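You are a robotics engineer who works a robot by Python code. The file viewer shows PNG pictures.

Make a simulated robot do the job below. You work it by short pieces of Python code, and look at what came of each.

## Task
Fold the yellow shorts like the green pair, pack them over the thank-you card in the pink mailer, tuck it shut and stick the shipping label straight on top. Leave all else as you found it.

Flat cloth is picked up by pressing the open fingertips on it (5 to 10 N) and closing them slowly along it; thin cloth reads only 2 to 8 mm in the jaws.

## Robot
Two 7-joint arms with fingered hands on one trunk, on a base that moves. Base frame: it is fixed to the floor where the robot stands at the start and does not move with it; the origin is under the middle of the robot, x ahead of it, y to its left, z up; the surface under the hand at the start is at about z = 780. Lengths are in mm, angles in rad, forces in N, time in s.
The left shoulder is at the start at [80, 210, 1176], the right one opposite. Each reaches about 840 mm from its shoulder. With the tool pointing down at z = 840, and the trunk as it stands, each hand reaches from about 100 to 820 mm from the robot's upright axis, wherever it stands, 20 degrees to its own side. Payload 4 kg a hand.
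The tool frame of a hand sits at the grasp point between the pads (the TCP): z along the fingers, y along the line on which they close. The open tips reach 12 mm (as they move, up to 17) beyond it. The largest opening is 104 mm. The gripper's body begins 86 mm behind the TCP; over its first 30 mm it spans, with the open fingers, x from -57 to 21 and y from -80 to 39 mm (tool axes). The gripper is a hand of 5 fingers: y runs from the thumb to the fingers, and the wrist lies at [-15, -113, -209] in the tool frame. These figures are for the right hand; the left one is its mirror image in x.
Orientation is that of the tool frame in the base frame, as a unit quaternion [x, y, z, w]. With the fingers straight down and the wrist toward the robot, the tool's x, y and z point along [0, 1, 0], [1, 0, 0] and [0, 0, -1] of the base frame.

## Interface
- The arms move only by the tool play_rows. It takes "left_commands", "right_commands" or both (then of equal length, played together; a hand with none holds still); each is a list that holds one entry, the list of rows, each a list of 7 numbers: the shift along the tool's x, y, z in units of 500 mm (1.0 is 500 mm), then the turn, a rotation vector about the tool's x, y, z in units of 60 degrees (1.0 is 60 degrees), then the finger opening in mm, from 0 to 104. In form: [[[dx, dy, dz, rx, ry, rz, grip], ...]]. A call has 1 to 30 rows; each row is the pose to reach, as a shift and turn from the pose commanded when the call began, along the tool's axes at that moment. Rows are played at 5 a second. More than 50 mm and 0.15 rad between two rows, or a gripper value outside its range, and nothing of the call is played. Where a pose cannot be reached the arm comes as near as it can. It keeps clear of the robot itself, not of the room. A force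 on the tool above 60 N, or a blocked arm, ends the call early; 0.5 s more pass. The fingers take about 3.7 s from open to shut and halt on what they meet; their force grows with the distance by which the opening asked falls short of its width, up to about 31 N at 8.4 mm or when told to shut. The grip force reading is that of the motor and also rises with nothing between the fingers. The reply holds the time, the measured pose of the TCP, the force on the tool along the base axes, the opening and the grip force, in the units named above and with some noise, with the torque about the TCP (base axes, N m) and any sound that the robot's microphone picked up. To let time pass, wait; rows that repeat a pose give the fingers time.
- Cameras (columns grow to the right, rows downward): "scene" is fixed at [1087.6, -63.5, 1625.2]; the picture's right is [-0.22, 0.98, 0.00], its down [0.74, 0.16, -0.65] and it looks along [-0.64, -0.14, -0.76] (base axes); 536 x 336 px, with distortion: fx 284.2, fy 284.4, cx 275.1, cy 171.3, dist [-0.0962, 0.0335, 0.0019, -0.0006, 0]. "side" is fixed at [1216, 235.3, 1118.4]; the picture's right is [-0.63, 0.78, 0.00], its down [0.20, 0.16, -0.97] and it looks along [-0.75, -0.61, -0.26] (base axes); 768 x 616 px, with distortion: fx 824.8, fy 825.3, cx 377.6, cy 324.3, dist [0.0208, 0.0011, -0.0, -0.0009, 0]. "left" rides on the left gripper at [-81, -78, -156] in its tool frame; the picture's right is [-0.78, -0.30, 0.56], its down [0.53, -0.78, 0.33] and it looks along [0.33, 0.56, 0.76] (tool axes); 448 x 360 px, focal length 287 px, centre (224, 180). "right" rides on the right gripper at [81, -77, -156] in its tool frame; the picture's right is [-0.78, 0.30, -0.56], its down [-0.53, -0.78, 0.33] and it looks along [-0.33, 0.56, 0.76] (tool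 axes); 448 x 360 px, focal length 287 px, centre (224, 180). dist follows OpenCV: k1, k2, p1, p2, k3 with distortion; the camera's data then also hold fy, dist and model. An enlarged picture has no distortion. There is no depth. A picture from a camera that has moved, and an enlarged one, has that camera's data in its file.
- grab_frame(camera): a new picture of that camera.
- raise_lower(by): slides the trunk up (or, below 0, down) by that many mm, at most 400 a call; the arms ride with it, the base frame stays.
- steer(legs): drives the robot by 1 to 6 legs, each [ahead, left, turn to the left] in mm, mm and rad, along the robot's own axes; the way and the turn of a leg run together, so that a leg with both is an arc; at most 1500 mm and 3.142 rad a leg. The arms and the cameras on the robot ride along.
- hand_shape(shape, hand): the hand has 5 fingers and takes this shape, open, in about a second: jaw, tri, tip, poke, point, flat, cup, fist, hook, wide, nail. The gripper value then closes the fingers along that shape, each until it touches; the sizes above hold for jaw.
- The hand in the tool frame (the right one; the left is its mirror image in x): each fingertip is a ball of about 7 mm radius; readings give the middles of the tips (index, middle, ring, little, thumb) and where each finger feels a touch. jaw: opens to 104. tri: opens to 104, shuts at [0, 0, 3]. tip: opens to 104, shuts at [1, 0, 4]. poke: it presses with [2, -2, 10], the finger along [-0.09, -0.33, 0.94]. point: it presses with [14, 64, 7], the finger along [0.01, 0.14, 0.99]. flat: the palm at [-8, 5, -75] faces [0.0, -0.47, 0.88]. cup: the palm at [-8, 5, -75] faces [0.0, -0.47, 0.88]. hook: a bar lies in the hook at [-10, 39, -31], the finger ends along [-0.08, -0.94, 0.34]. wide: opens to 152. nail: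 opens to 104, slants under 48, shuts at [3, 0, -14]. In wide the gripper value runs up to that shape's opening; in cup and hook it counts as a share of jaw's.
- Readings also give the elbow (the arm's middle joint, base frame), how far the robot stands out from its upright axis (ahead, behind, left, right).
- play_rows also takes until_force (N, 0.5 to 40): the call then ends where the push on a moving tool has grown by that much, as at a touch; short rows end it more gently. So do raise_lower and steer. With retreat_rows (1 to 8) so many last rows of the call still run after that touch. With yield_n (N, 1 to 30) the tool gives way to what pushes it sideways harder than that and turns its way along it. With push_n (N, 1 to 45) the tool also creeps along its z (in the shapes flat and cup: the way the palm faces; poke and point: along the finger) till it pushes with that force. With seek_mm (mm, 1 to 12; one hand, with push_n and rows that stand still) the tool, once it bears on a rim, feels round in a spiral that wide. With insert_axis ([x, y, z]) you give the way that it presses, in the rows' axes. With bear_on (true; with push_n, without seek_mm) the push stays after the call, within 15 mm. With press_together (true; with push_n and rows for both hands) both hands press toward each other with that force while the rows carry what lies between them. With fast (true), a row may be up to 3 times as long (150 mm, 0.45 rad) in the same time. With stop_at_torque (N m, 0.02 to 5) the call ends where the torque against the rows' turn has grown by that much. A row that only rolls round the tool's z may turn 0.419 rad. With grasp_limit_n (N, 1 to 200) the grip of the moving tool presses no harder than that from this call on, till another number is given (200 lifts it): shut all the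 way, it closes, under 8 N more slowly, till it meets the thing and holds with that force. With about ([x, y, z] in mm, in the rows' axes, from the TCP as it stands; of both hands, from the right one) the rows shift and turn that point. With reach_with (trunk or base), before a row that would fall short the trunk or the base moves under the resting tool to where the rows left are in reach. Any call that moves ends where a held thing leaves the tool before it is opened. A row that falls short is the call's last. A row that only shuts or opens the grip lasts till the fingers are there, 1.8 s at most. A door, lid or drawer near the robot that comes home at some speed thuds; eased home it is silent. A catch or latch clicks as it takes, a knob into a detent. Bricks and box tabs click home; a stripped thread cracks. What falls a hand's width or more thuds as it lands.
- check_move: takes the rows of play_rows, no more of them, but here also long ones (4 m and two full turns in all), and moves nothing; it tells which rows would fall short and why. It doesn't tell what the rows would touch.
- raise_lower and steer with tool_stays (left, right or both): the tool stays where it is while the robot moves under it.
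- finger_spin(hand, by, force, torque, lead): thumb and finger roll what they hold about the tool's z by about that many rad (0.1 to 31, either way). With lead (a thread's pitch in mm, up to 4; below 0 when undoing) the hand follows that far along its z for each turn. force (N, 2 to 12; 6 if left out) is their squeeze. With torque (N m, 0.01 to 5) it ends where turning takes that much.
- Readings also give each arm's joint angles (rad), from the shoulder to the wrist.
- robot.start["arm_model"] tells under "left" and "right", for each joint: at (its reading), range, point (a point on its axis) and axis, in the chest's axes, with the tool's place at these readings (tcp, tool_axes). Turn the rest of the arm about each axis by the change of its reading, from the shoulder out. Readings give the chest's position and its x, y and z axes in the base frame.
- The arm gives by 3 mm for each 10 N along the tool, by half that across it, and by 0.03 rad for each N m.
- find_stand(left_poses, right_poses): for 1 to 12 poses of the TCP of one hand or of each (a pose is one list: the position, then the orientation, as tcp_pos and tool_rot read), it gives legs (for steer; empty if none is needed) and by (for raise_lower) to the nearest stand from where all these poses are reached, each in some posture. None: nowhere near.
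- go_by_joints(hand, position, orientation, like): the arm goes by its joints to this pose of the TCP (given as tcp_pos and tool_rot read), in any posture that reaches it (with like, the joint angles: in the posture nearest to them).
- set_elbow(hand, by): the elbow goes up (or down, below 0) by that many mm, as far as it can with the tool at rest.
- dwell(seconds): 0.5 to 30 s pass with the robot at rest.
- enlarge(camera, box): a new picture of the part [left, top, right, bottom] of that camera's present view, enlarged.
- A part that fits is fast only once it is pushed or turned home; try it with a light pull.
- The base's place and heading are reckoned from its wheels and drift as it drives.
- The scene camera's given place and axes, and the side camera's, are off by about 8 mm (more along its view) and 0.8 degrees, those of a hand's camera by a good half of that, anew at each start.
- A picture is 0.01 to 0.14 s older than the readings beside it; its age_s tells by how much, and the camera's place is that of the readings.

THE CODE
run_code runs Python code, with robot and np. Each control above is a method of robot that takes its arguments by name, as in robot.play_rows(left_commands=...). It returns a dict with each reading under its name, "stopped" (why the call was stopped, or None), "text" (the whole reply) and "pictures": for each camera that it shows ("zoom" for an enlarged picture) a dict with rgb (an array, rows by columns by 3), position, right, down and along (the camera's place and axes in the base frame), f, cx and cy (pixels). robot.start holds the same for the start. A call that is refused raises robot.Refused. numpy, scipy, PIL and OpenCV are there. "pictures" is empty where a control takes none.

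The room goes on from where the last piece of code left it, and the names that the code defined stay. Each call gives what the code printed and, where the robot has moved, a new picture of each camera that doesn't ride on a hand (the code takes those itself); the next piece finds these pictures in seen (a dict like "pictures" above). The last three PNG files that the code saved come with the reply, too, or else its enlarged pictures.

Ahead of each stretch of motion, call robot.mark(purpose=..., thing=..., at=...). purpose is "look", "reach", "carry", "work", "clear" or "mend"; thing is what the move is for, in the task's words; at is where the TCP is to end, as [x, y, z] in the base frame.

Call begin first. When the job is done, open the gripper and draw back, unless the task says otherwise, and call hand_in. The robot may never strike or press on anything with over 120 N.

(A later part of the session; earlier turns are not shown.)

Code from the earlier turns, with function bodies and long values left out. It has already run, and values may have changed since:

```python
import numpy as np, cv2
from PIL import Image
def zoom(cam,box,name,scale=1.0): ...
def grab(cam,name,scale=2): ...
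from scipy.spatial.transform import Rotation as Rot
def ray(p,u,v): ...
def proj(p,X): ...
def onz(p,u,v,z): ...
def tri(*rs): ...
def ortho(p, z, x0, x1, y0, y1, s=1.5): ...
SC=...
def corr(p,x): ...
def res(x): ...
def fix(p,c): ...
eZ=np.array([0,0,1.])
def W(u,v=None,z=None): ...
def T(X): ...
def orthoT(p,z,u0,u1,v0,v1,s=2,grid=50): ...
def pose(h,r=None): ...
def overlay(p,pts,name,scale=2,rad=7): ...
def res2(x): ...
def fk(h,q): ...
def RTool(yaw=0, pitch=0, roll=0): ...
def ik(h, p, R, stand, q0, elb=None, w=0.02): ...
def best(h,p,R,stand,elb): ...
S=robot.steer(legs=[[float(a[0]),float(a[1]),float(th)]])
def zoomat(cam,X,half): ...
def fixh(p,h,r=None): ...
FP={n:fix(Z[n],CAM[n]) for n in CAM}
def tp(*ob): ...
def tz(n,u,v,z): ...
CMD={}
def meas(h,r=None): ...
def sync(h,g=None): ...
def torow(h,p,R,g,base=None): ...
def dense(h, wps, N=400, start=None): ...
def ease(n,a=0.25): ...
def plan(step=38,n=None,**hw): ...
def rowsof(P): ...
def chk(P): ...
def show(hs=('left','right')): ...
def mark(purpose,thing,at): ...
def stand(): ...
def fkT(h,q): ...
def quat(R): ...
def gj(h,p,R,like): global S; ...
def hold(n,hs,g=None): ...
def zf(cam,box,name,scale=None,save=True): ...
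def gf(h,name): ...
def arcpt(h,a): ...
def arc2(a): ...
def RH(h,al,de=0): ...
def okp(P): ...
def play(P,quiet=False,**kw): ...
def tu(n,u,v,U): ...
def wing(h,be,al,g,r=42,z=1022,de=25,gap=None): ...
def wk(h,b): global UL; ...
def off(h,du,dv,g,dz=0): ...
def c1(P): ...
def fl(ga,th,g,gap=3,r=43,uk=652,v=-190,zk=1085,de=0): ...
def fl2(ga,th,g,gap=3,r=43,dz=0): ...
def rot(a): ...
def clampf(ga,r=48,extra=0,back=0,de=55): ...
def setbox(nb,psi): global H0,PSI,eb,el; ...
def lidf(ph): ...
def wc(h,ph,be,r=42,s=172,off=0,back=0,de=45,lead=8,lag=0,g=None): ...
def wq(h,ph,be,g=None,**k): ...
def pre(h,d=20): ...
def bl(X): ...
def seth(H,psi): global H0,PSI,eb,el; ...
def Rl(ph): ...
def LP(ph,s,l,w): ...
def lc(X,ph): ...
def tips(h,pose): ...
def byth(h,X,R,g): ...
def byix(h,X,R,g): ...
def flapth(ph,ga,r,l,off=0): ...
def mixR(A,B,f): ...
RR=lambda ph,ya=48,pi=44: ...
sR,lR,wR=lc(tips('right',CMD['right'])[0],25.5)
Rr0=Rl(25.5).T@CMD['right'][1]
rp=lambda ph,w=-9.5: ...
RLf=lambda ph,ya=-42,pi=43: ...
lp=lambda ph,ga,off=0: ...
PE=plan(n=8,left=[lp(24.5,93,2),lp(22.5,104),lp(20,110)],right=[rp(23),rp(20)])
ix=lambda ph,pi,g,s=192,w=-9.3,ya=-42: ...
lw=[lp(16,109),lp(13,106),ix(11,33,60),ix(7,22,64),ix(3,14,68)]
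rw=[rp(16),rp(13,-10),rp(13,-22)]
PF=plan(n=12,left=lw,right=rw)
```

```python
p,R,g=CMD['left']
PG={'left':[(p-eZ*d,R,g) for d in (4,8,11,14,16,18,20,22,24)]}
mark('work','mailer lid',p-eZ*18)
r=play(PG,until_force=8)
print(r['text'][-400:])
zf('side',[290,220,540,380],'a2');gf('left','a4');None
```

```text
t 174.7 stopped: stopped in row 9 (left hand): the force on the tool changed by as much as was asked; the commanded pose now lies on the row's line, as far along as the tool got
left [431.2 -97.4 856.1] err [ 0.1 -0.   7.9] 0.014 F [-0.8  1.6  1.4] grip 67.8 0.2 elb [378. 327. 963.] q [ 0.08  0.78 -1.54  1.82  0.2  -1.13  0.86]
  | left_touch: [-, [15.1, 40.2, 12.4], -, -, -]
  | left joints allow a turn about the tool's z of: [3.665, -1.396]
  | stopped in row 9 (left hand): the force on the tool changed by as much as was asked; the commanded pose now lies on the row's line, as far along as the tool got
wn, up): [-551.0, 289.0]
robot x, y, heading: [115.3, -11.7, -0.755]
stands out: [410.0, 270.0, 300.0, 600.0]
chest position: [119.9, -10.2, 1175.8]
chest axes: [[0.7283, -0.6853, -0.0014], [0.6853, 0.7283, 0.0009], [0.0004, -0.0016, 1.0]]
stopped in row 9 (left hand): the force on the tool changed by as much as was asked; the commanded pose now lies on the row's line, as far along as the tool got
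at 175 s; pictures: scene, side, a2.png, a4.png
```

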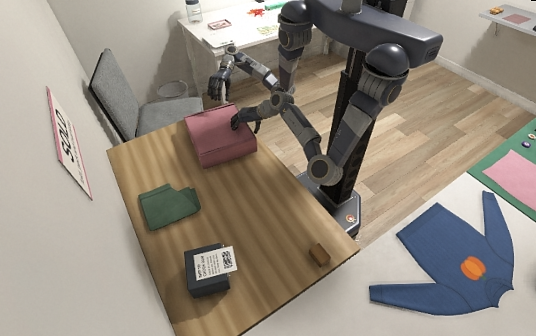

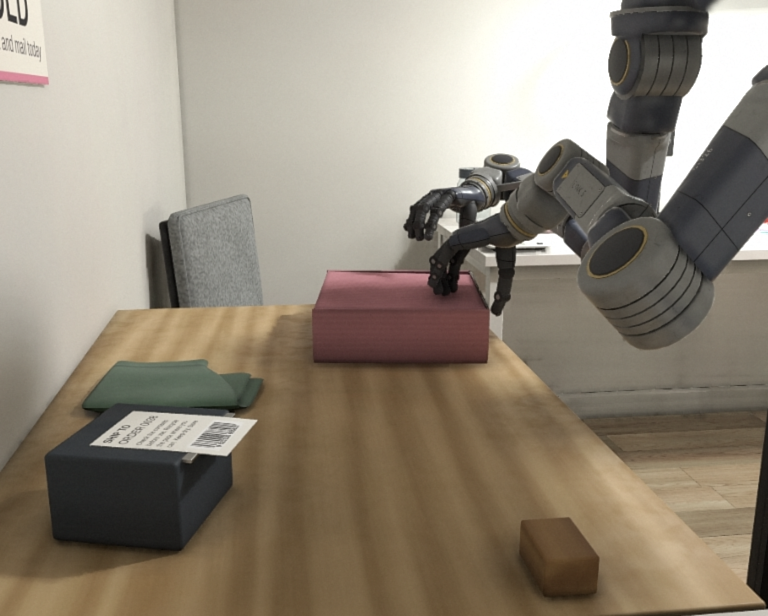

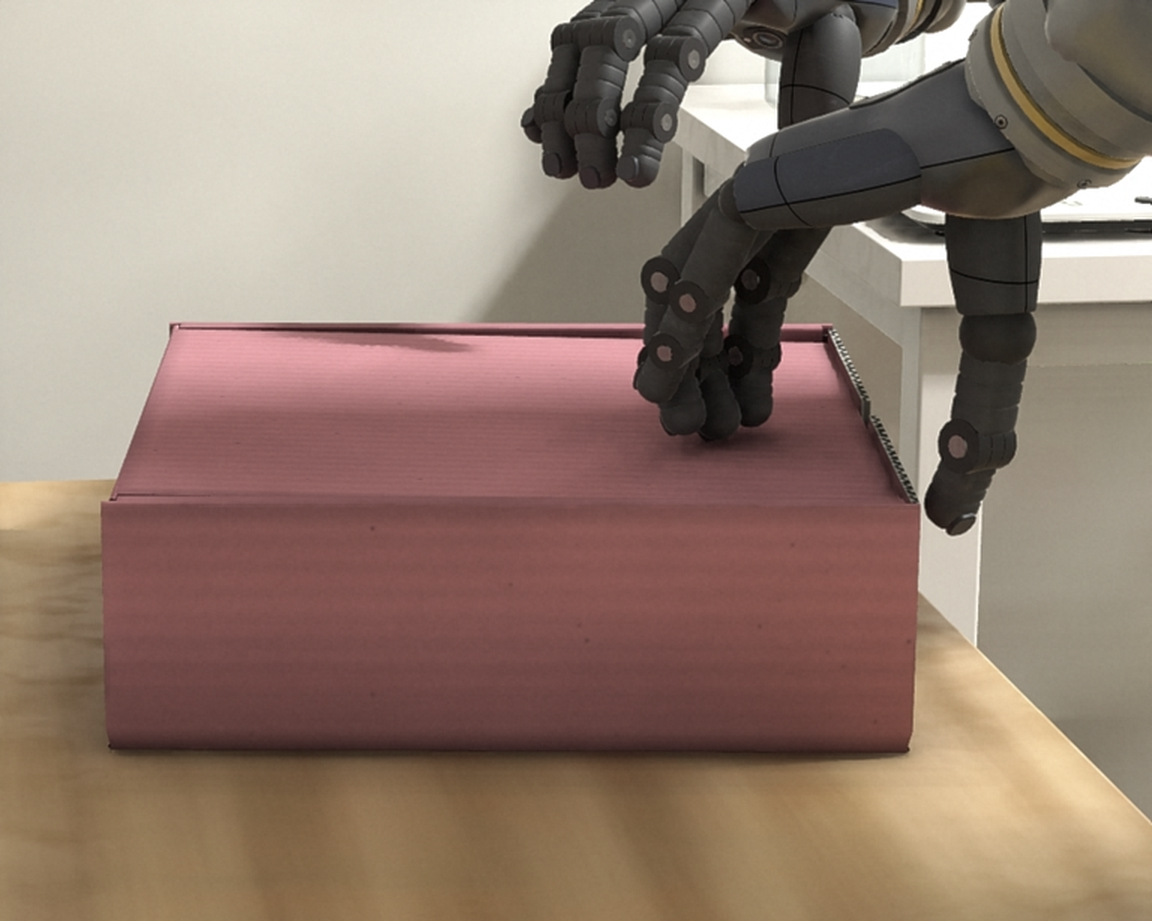

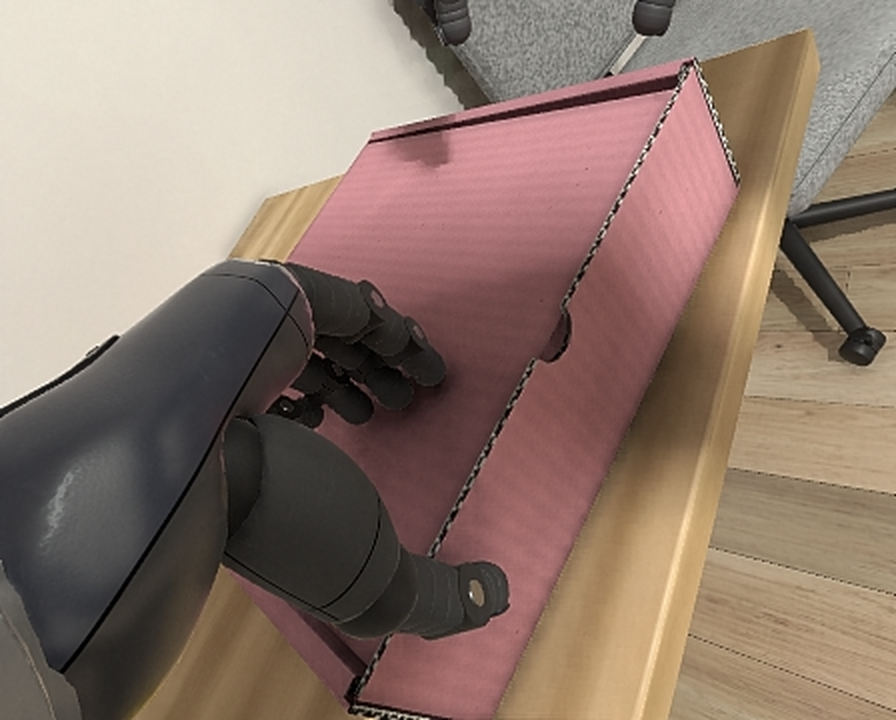

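```python
zf('scene',[175,235,250,305],'b1')
zf('side',[150,395,280,490],'b2')
zf('side',[30,380,290,570],'b3');None
```

```text
at 175 s; pictures: b1.png, b2.png, b3.png
```

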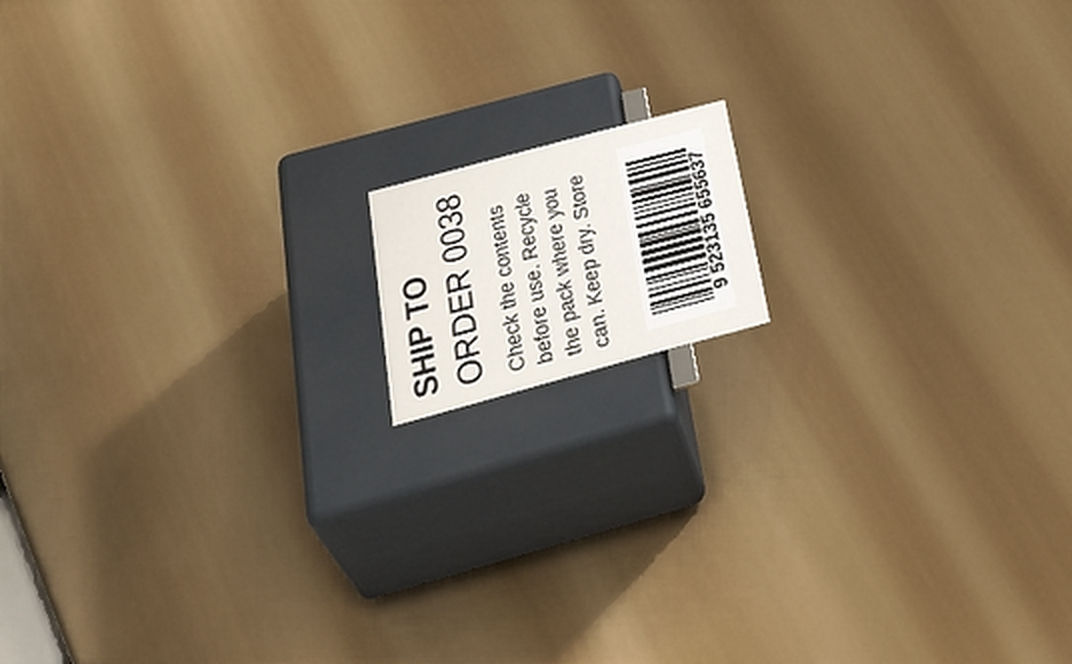

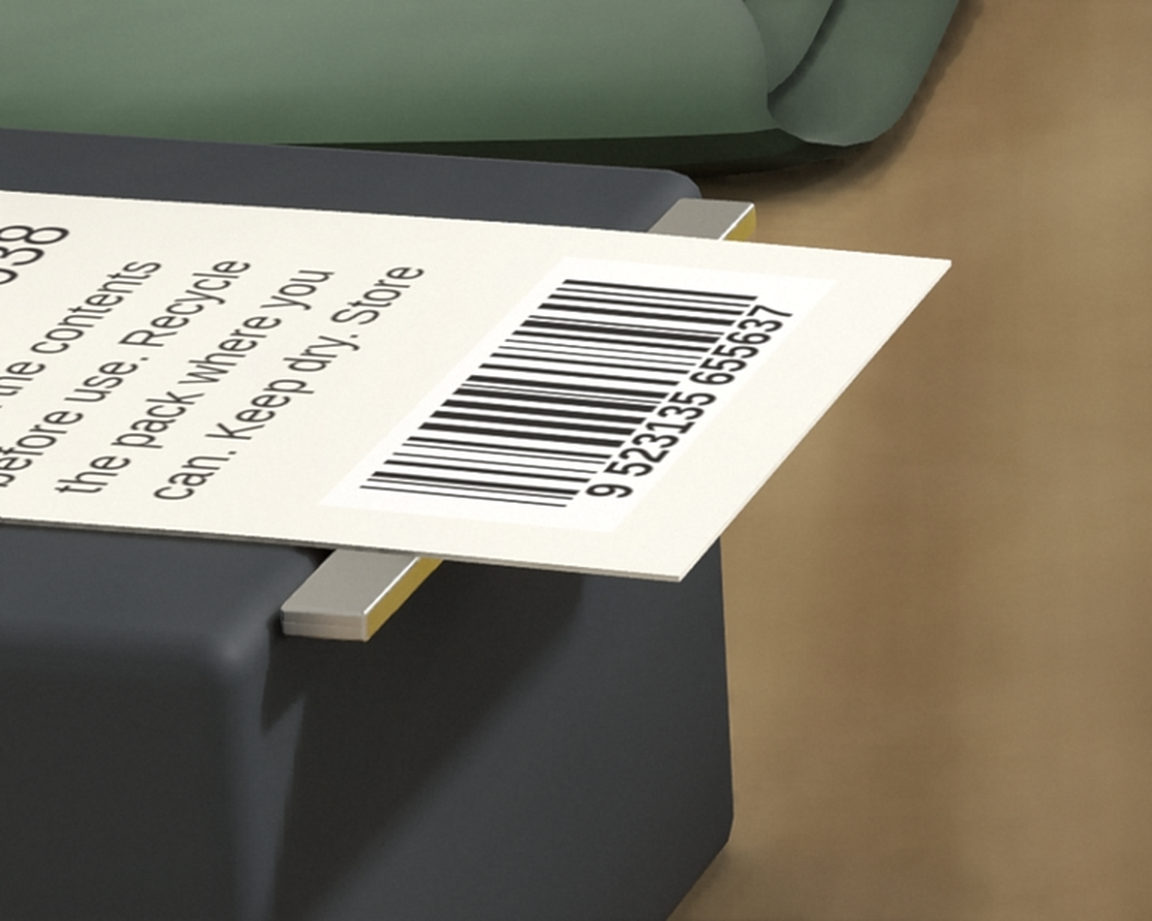

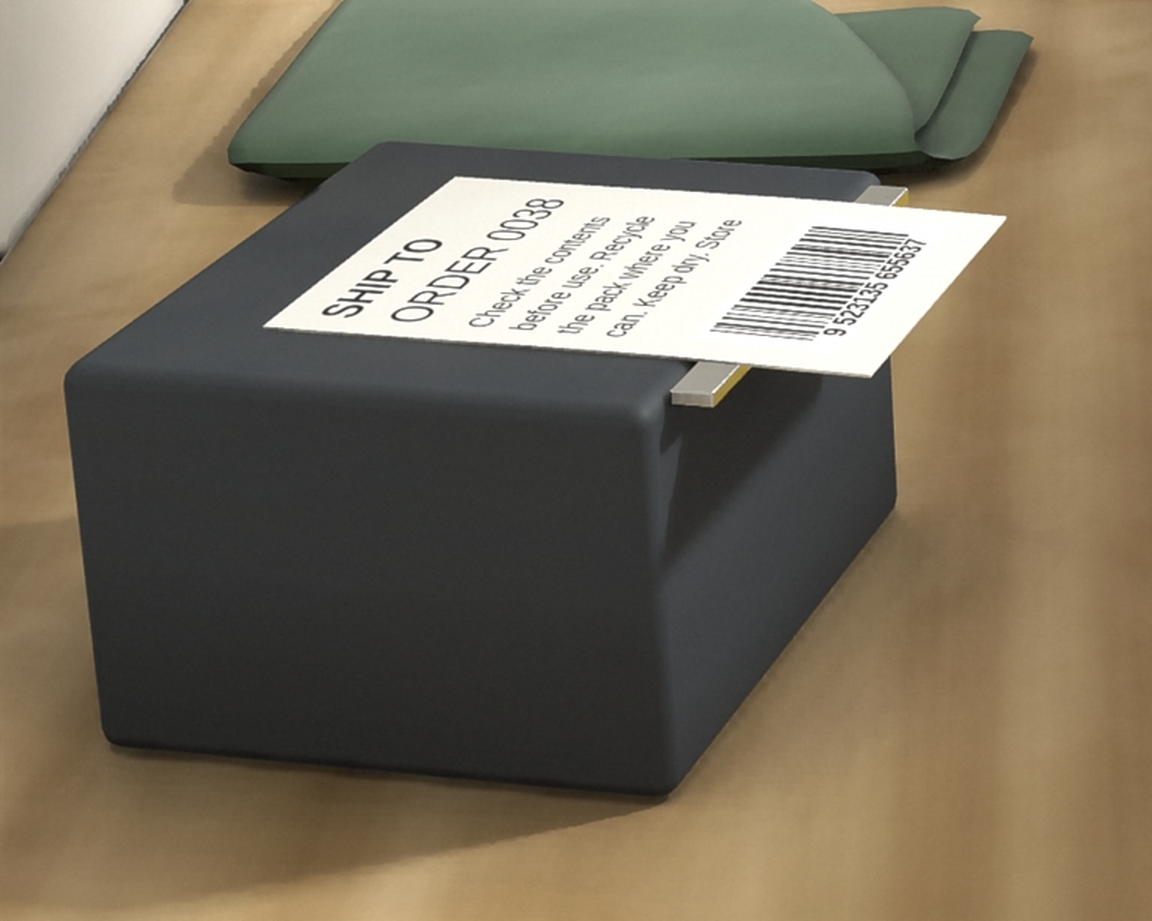

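```python
C={}
for nm,ob in dict(TL=[('b1',393,426),('b3',263,326)],TR=[('b1',368,192),('b3',456,177)],BR=[('b1',724,100),('b3',1006,216),('b2',951,262)],BL=[('b1',770,322),('b3',872,375),('b2',680,578)],barL=[('b1',696,381),('b2',364,615)],barR=[('b1',646,89),('b2',752,204)]).items():
    X,e=tp(*ob);C[nm]=X;print(nm,X,e)
d=(C['TL']+C['TR']-C['BL']-C['BR'])/2;print(np.linalg.norm(d),np.degrees(np.arctan2(d[1],d[0])),np.linalg.norm(C['BL']-C['BR']))
LA=np.degrees(np.arctan2(d[1],d[0]));la=d/np.linalg.norm(d);la[2]=0;lb=np.cross(eZ,la);LB=(C['BL']+C['BR'])/2
print('bar',(C['barL']-LB)@la,(C['barR']-LB)@la)
ctr=H0-115*eb
def chain(h,w,q=None,n=8):
    q=np.array(S[h+'_joint angles']) if q is None else q;prev=CMD[h]
    for p,R,*_ in w:
        em=0
        for f in np.linspace(0,1,n+1)[1:]:
            q,e,pts=ik(h,prev[0]+f*(p-prev[0]),mixR(prev[1],R,f),stand(),q);em=max(em,e)
        prev=(p,R);print('  ',round(em),round(e),q.round(2),'elb',pts[3].round(),'wr',pts[5].round())
    return q
G=LB+14*la
print('palm down')
chain('left',[(np.array([520,150,950.]),RTool(-45,35)),(G,RTool(LA-22,55)),(np.array([560,100,960.]),RTool(-35,55)),(ctr-42*eb+eZ*20,RTool(PSI-22,52))])
print('palm up')
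chain('left',[(np.array([520,50,950.]),RH('left',55,50)),(np.array([600,250,950.]),Rot.from_rotvec(RH('left',25,30)[:,2]*np.radians(-45)).as_matrix()@RH('left',25,30)),(G,RTool(180+LA,-78)),(np.array([560,100,960.]),RTool(165,-65)),(ctr-42*eb+eZ*20,RTool(180+PSI,-53))]);None
```

```text
TL [859.2 376.4 857.2] [0.1 0.1]
TR [836.5 303.7 856.9] [0.1 0.1]
BR [727.8 337.6 856.3] [0.  0.1 0.1]
BL [750.3 410.2 856.3] [0.1 0.2 0.1]
barL [777.4 413.6 855.8] [0.2 0.2]
barR [747.3 320.4 856.5] [0.1 0.1]
113.94658836490024 -17.282031862007457 76.00664444639031
bar 24.824218439446717 23.770566884601386
palm down
   0 0 [ 1.3   1.21 -1.98  2.17  0.37 -0.27  0.72] elb [ 223.  567. 1078.] wr [ 380.  311. 1056.]
   0 0 [ 0.87  1.09 -1.88  0.62  0.41  1.01  0.86] elb [ 325.  507. 1043.] wr [579. 531. 883.]
   0 0 [ 1.58  0.47 -2.11  2.03  0.12 -0.16  0.28] elb [149. 432. 912.] wr [375. 248. 987.]
   0 0 [ 1.41 -0.25 -2.52  1.42 -1.6  -0.58  1.45] elb [149. 232. 881.] wr [287. -32. 917.]
palm up
   0 0 [ 0.15  0.47 -1.15  2.1  -0.3  -1.72  1.79] elb [291. 326. 904.] wr [ 343.  105. 1101.]
   0 0 [ 0.37  0.39 -0.7   2.06 -0.15 -1.79  2.43] elb [257. 337. 893.] wr [ 429.  230. 1115.]
   0 0 [ 0.46  0.57 -0.29  1.29  0.5  -1.2   2.63] elb [295. 360. 913.] wr [ 575.  409. 1011.]
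   0 0 [-1.27  0.69  0.85  1.96 -0.59 -1.84  2.95] elb [210. 112. 936.] wr [ 419.  122. 1151.]
   92 92 [-1.62  1.75  2.17  1.45 -1.57 -0.69  2.95] elb [ 142.   -4. 1241.] wr [ 388.  -59. 1076.]
at 175 s; pictures: none, as the robot has not moved
```

```python
sync('left',68)
p,R,g=CMD['left']
tgt=[p+np.array([6,22,62.]),mixR(R,RTool(-45,35),0.4),58]
P=plan(step=22,left=[[p+eZ*18,R,66],tgt])
print(c1(P))
mark('clear','mailer lid',tgt[0])
r=play(P)
zf('side',[290,220,540,380],'a2');zf('scene',[175,90,270,175],'a1');gf('left','a4');None
```

```text
5 every row is in reach
t 176.3 stopped: None
left [437.9 -76.7 916.7] err [ 0.7 -1.3 -1.4] 0.016 F [ 0.9  2.4 -1.7] grip 59.4 0.0 elb [375. 347. 966.] q [ 0.17  0.79 -1.54  2.    0.11 -1.19  0.88]
  | left joints allow a turn about the tool's z of: [0.873, -1.222]
at 176 s; pictures: scene, side, a2.png, a1.png, a4.png
```

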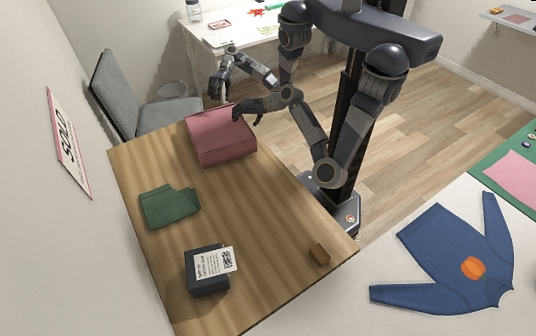

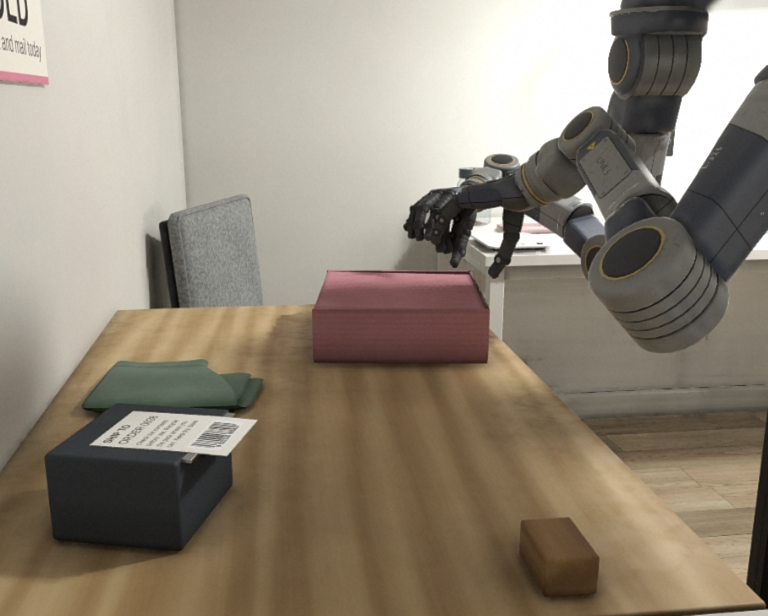

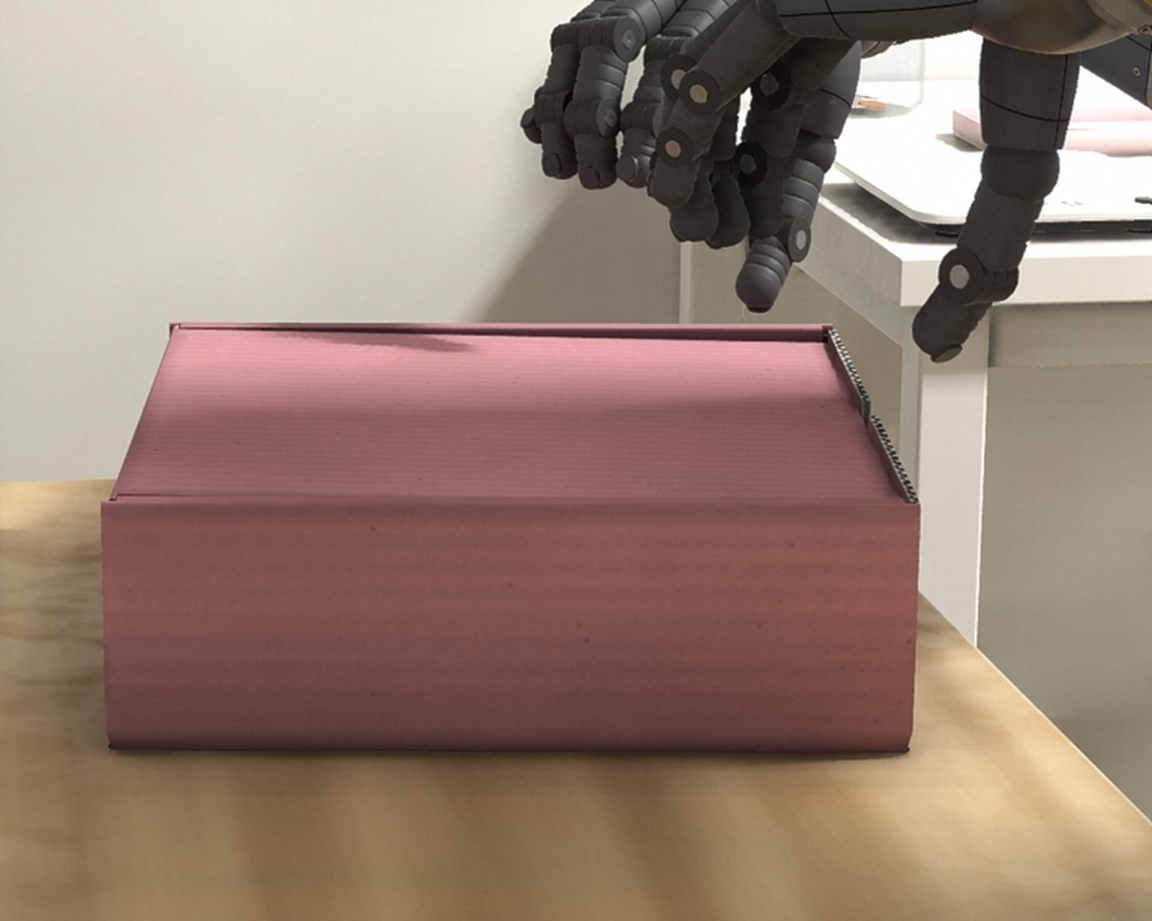

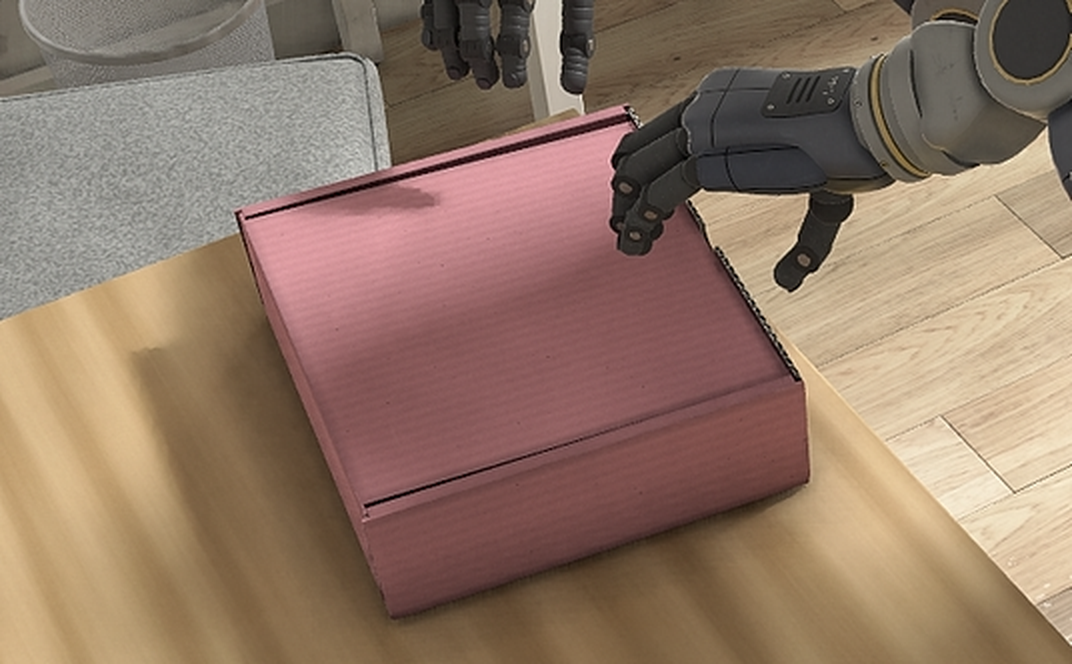

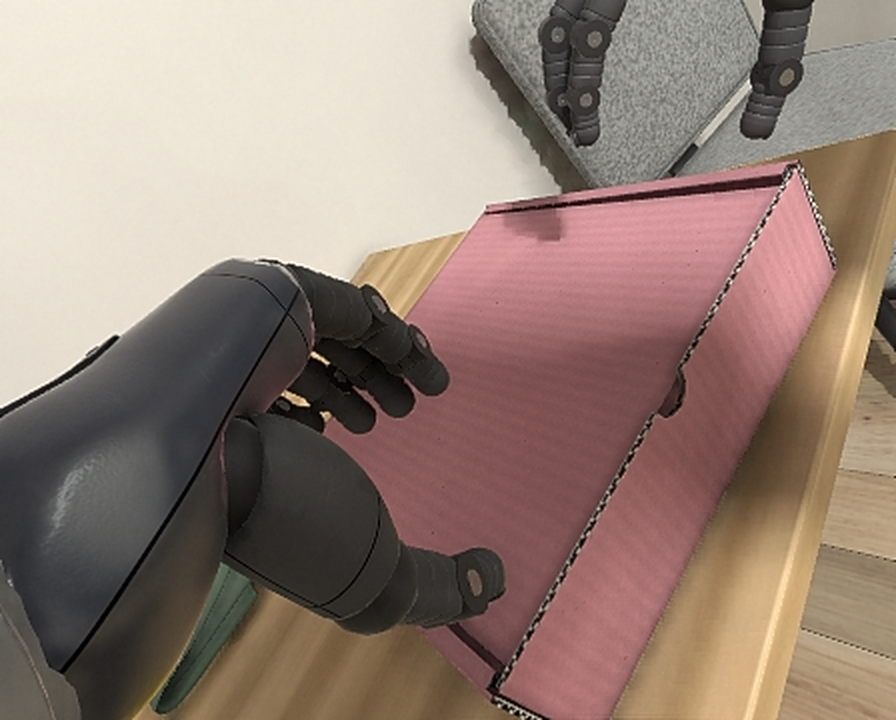

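```python
LB[2]=856.2
OFF=-22;DE=33
RP=RTool(LA+OFF,90-DE);hd=np.array([np.cos(np.radians(LA+OFF)),np.sin(np.radians(LA+OFF)),0])
G=LB+13*la
preG=G-38*hd
P=plan(step=44,left=[[np.array([520,120,945.]),RTool(-45,35),45],[np.array([640,340,915.]),RTool(-41,52),36],[preG-14*hd+eZ*10,RP,32],[preG,RP,32]])
print(c1(P),G)
q=np.array(S['left_joint angles'])
for p,R,g in P['left'][::2]:
    q,e,pts=ik('left',p,R,stand(),q);print(p.round(),round(e),'wr',pts[5].round(),'elb',pts[3].round())
if 'every row' in c1(P):
    mark('reach','shipping label',G)
    r=play(P)
    zf('side',[150,370,400,570],'b2');zf('scene',[190,225,290,305],'b1');gf('left','a4')
```

```text
17 every row is in reach [751.46 370.04 856.2 ]
[442. -64. 921.] 0 wr [ 331.   85. 1071.] elb [368. 363. 965.]
[460. -17. 931.] 0 wr [ 341.  135. 1071.] elb [347. 419. 974.]
[491.  57. 942.] 0 wr [ 360.  214. 1065.] elb [ 297.  503. 1010.]
[527. 135. 945.] 0 wr [ 385.  297. 1047.] elb [ 235.  557. 1060.]
[565. 215. 939.] 0 wr [ 412.  380. 1018.] elb [ 194.  575. 1089.]
[606. 292. 927.] 0 wr [444. 458. 982.] elb [ 188.  574. 1088.]
[655. 358. 908.] 0 wr [485. 523. 942.] elb [ 216.  565. 1069.]
[700. 400. 875.] 0 wr [526. 562. 895.] elb [ 267.  540. 1044.]
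[722. 394. 856.] 0 wr [548. 556. 875.] elb [ 294.  520. 1033.]
t 180.7 stopped: None
left [723.1 394.  856. ] err [ 1.  -0.1 -0.2] 0.017 F [-2.   5.1 -0.7] grip 32.4 0.0 elb [ 299.  527. 1046.] q [ 0.99  1.1  -1.94  0.7   0.42  1.05  0.83]
  | left joints allow a turn about the tool's z of: [0.698, -4.363]
at 181 s; pictures: scene, side, b2.png, b1.png, a4.png
```

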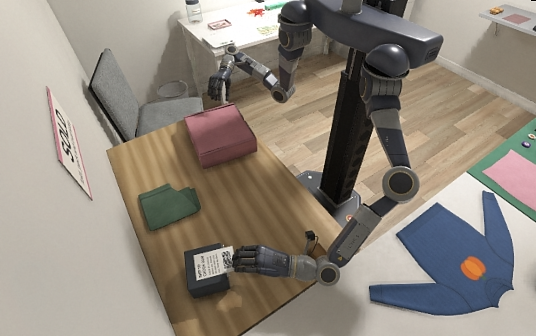

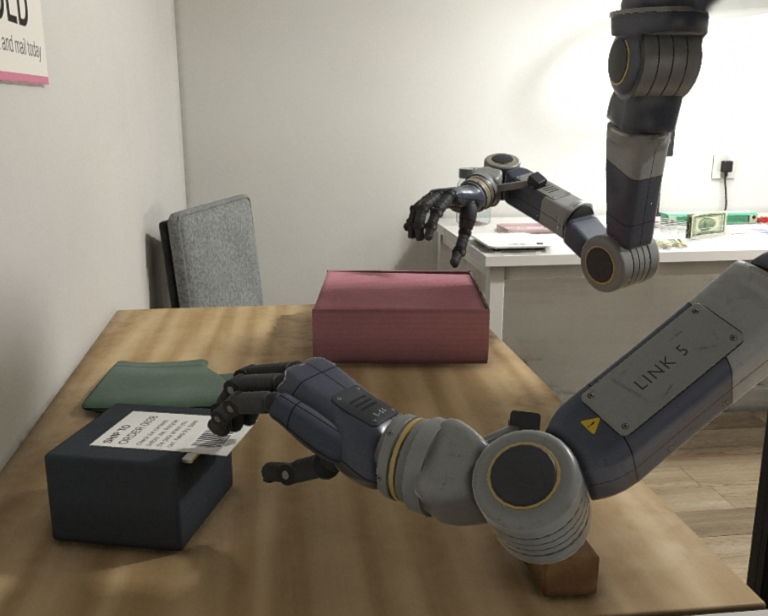

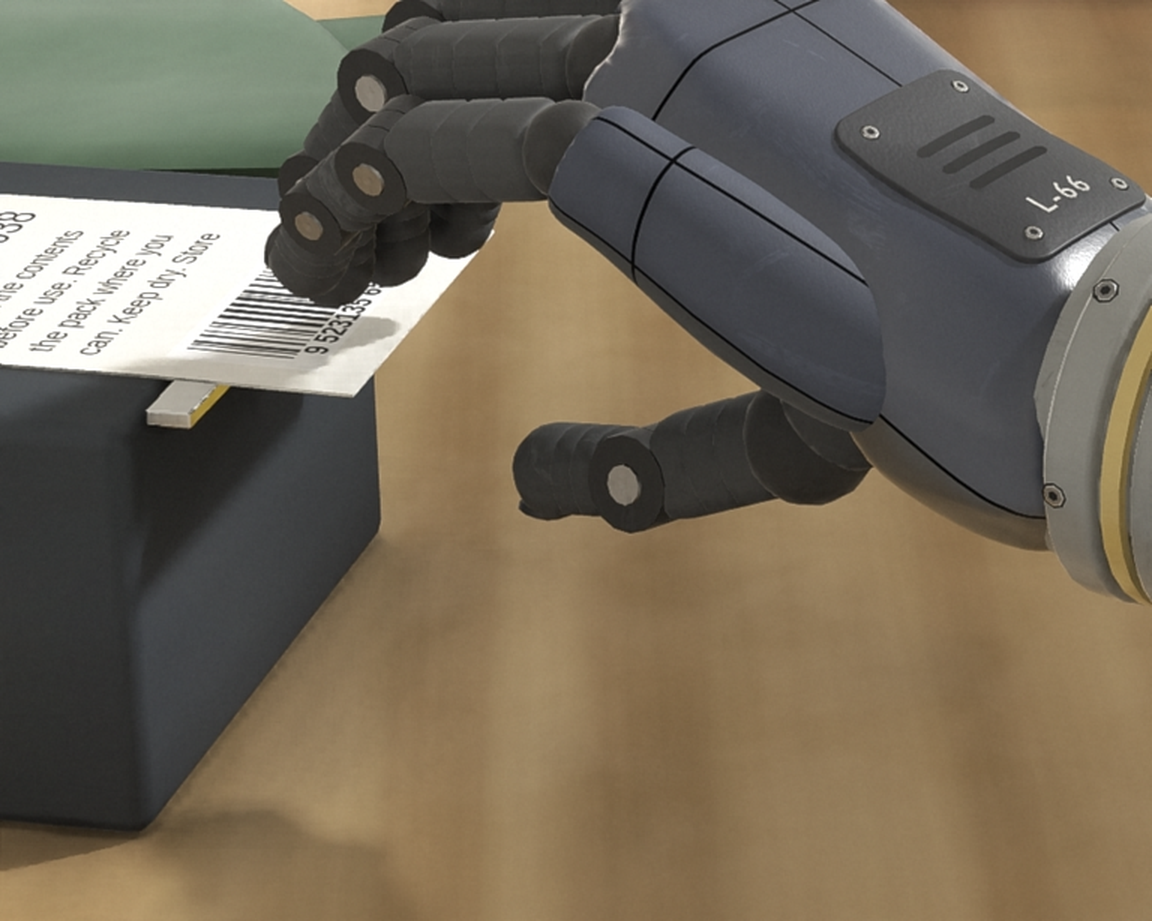

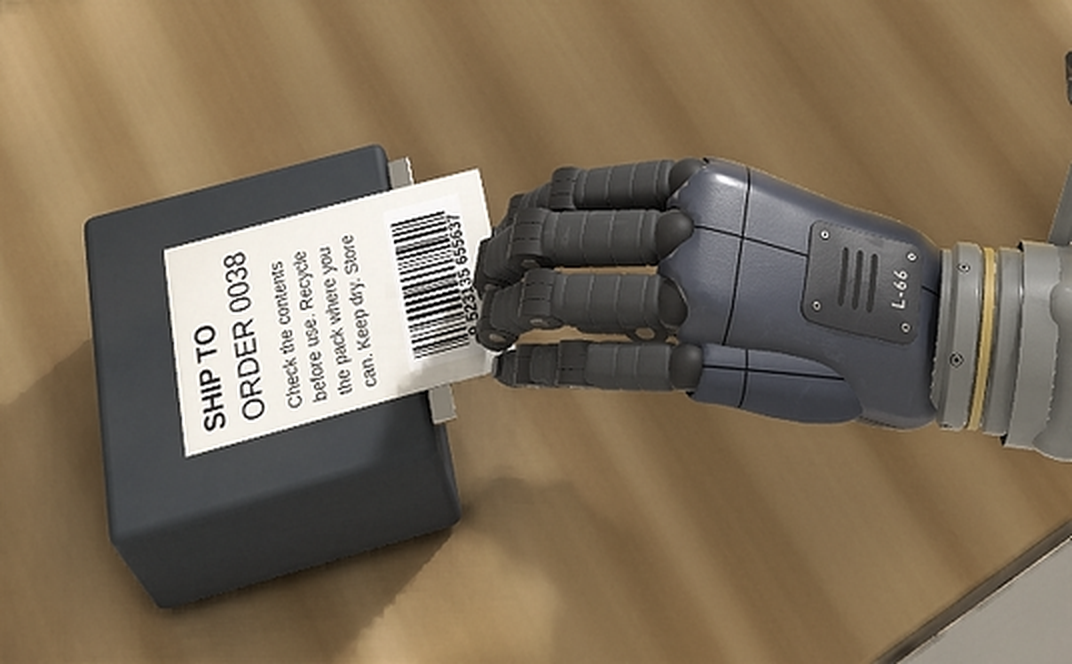

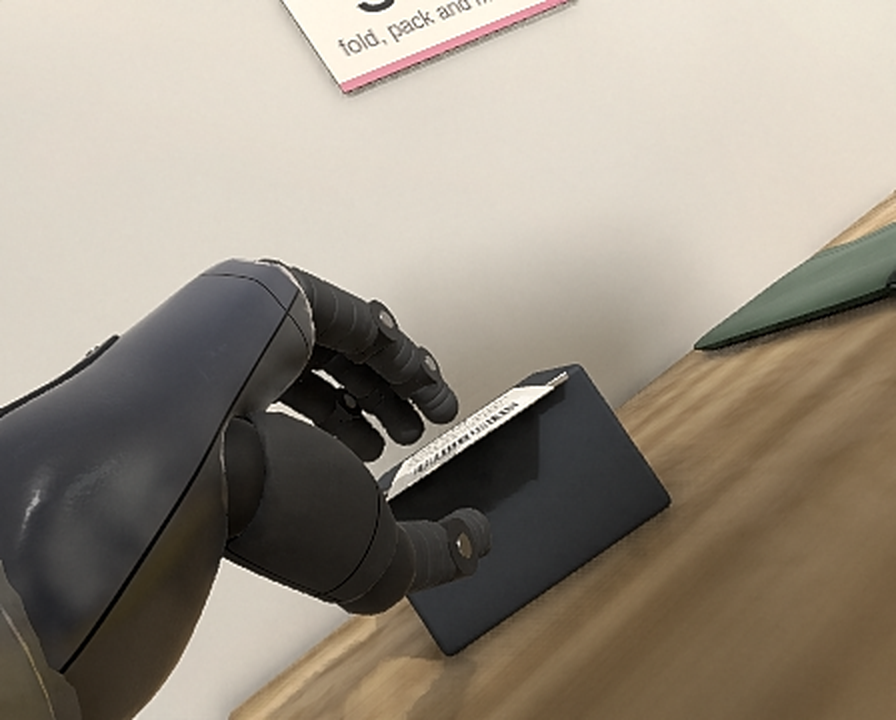

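```python
def pj(name,X):
    c=FP[name];d=W(X)-np.array(c['position']);z=d@np.array(c['along'])
    return (np.array([c['cx']+c['f']*(d@np.array(c['right']))/z,c['cy']+c['f']*(d@np.array(c['down']))/z])*SC[name]).round(1)
p,R=meas('left')
im={n:Image.open(n+'.png').convert('RGB') for n in('b1','b2','a4')}
from PIL import ImageDraw
for n in im:
    D=ImageDraw.Draw(im[n])
    for t in S['left_fingertips']:
        x,y=pj(n,p+R@np.array(t));D.ellipse([x-4,y-4,x+4,y+4],fill='red')
    for k in C:
        x,y=pj(n,C[k]);D.ellipse([x-3,y-3,x+3,y+3],fill='blue')
    im[n].save(n+'m.png')
print(tp(('a4',555,388),('b1',479,169)),C['BR'])
```

```text
(array([727.9, 338.5, 855.6]), array([0.8, 0.8])) [727.8 337.6 856.3]
at 181 s; pictures: b1m.png, b2m.png, a4m.png
```

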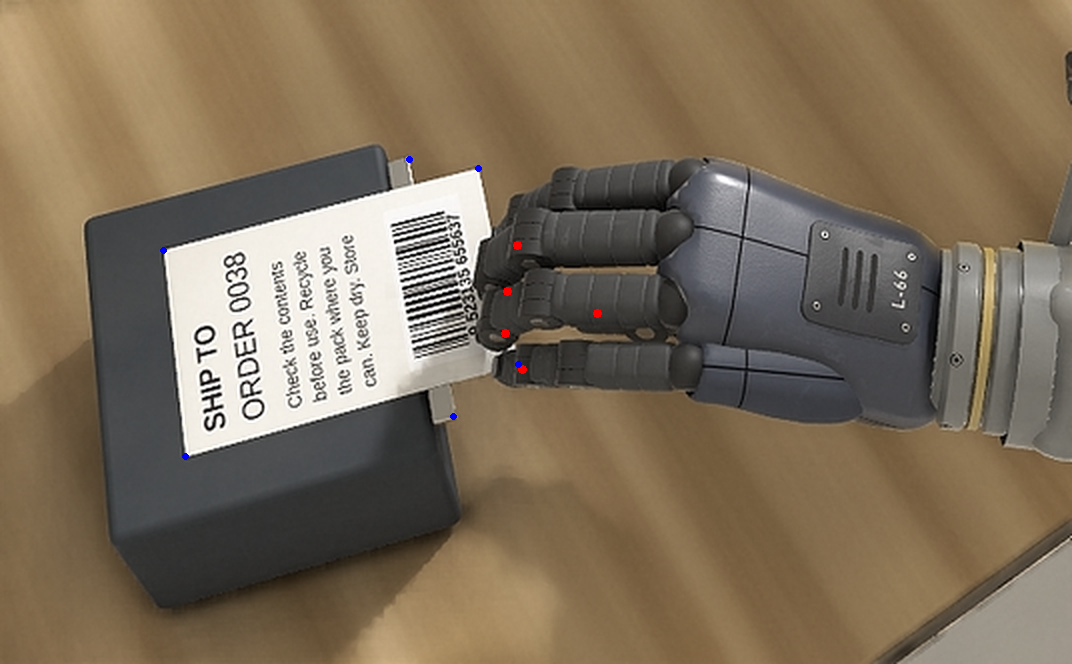

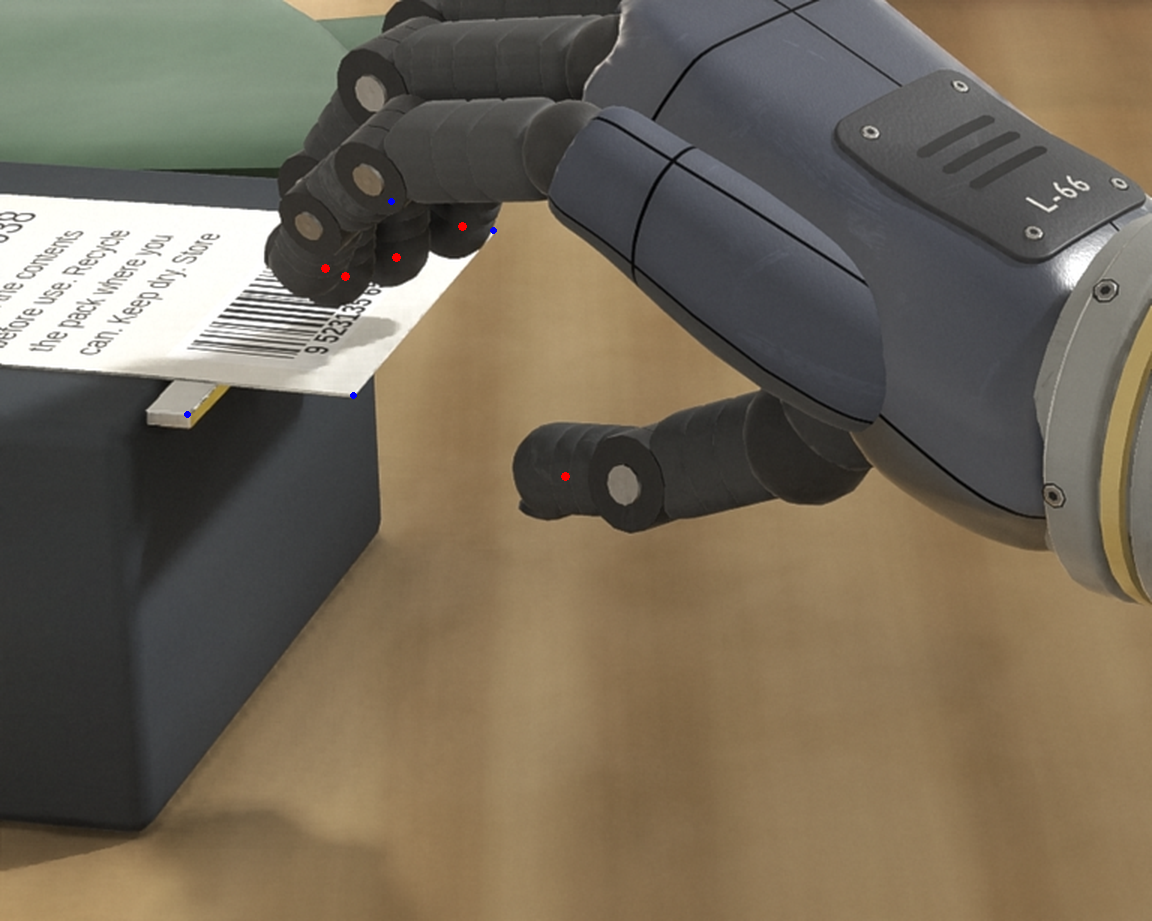

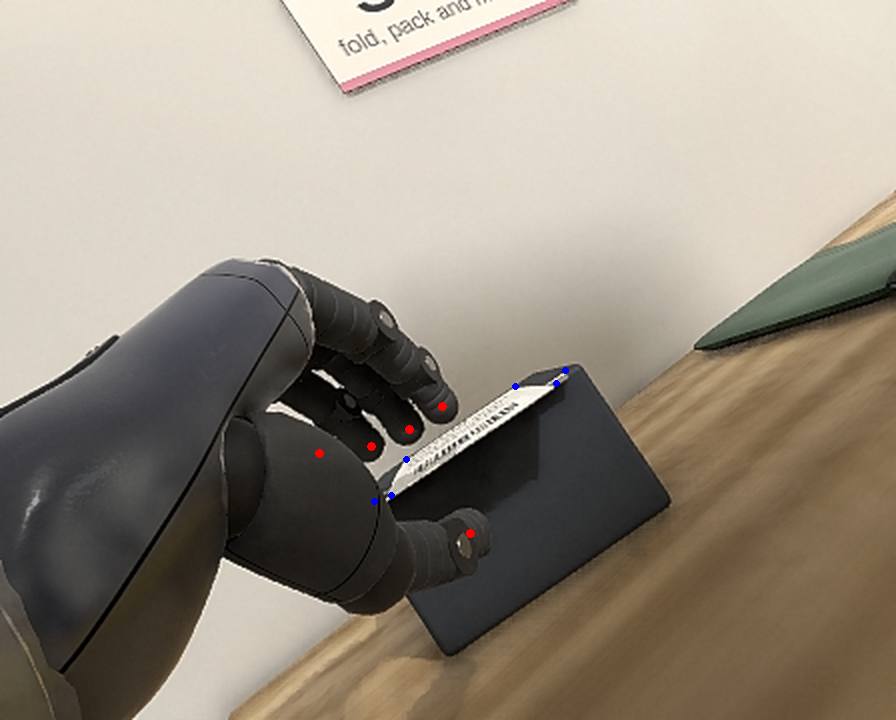

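```python
G=LB+14*la-3.5*RP[:,2]-eZ*0.3
P=plan(n=5,left=[[G,RP,24]])
P['left']+= [(G,RP,16),(G,RP,0),(G,RP,0)]
print(c1(P),G)
mark('reach','shipping label',G)
r=play(P,grasp_limit_n=10)
print(S['left_fingertips'],S['left_gripper_force'])
zf('side',[120,370,320,530],'b2');zf('scene',[180,230,265,300],'b1');gf('left','a4');None
```

```text
8 every row is in reach [750.15 371.6  857.81]
t 184.1 stopped: None
left [751.3 370.8 859.9] err [ 1.2 -0.8  2.1] 0.01 F [-2.9  4.4  2.2] grip 3.2 10.2 elb [ 323.  509. 1043.] q [ 0.88  1.09 -1.89  0.63  0.44  1.03  0.84]
  | left_touch: [[-6.1, 3.8, 4.9], [9.1, 2.2, 5.8], [26.8, -0.8, 2.2], -, [-0.3, -1.5, -3.0]]
  | left joints allow a turn about the tool's z of: [0.524, -4.014]
[[-6.2, 7.8, 3.4], [10.5, 7.1, 3.2], [28.1, 4.5, -0.6], [43.0, 6.2, -11.5], [0.0, -5.4, 1.5]] 10.2
at 184 s; pictures: scene, side, b2.png, b1.png, a4.png
```

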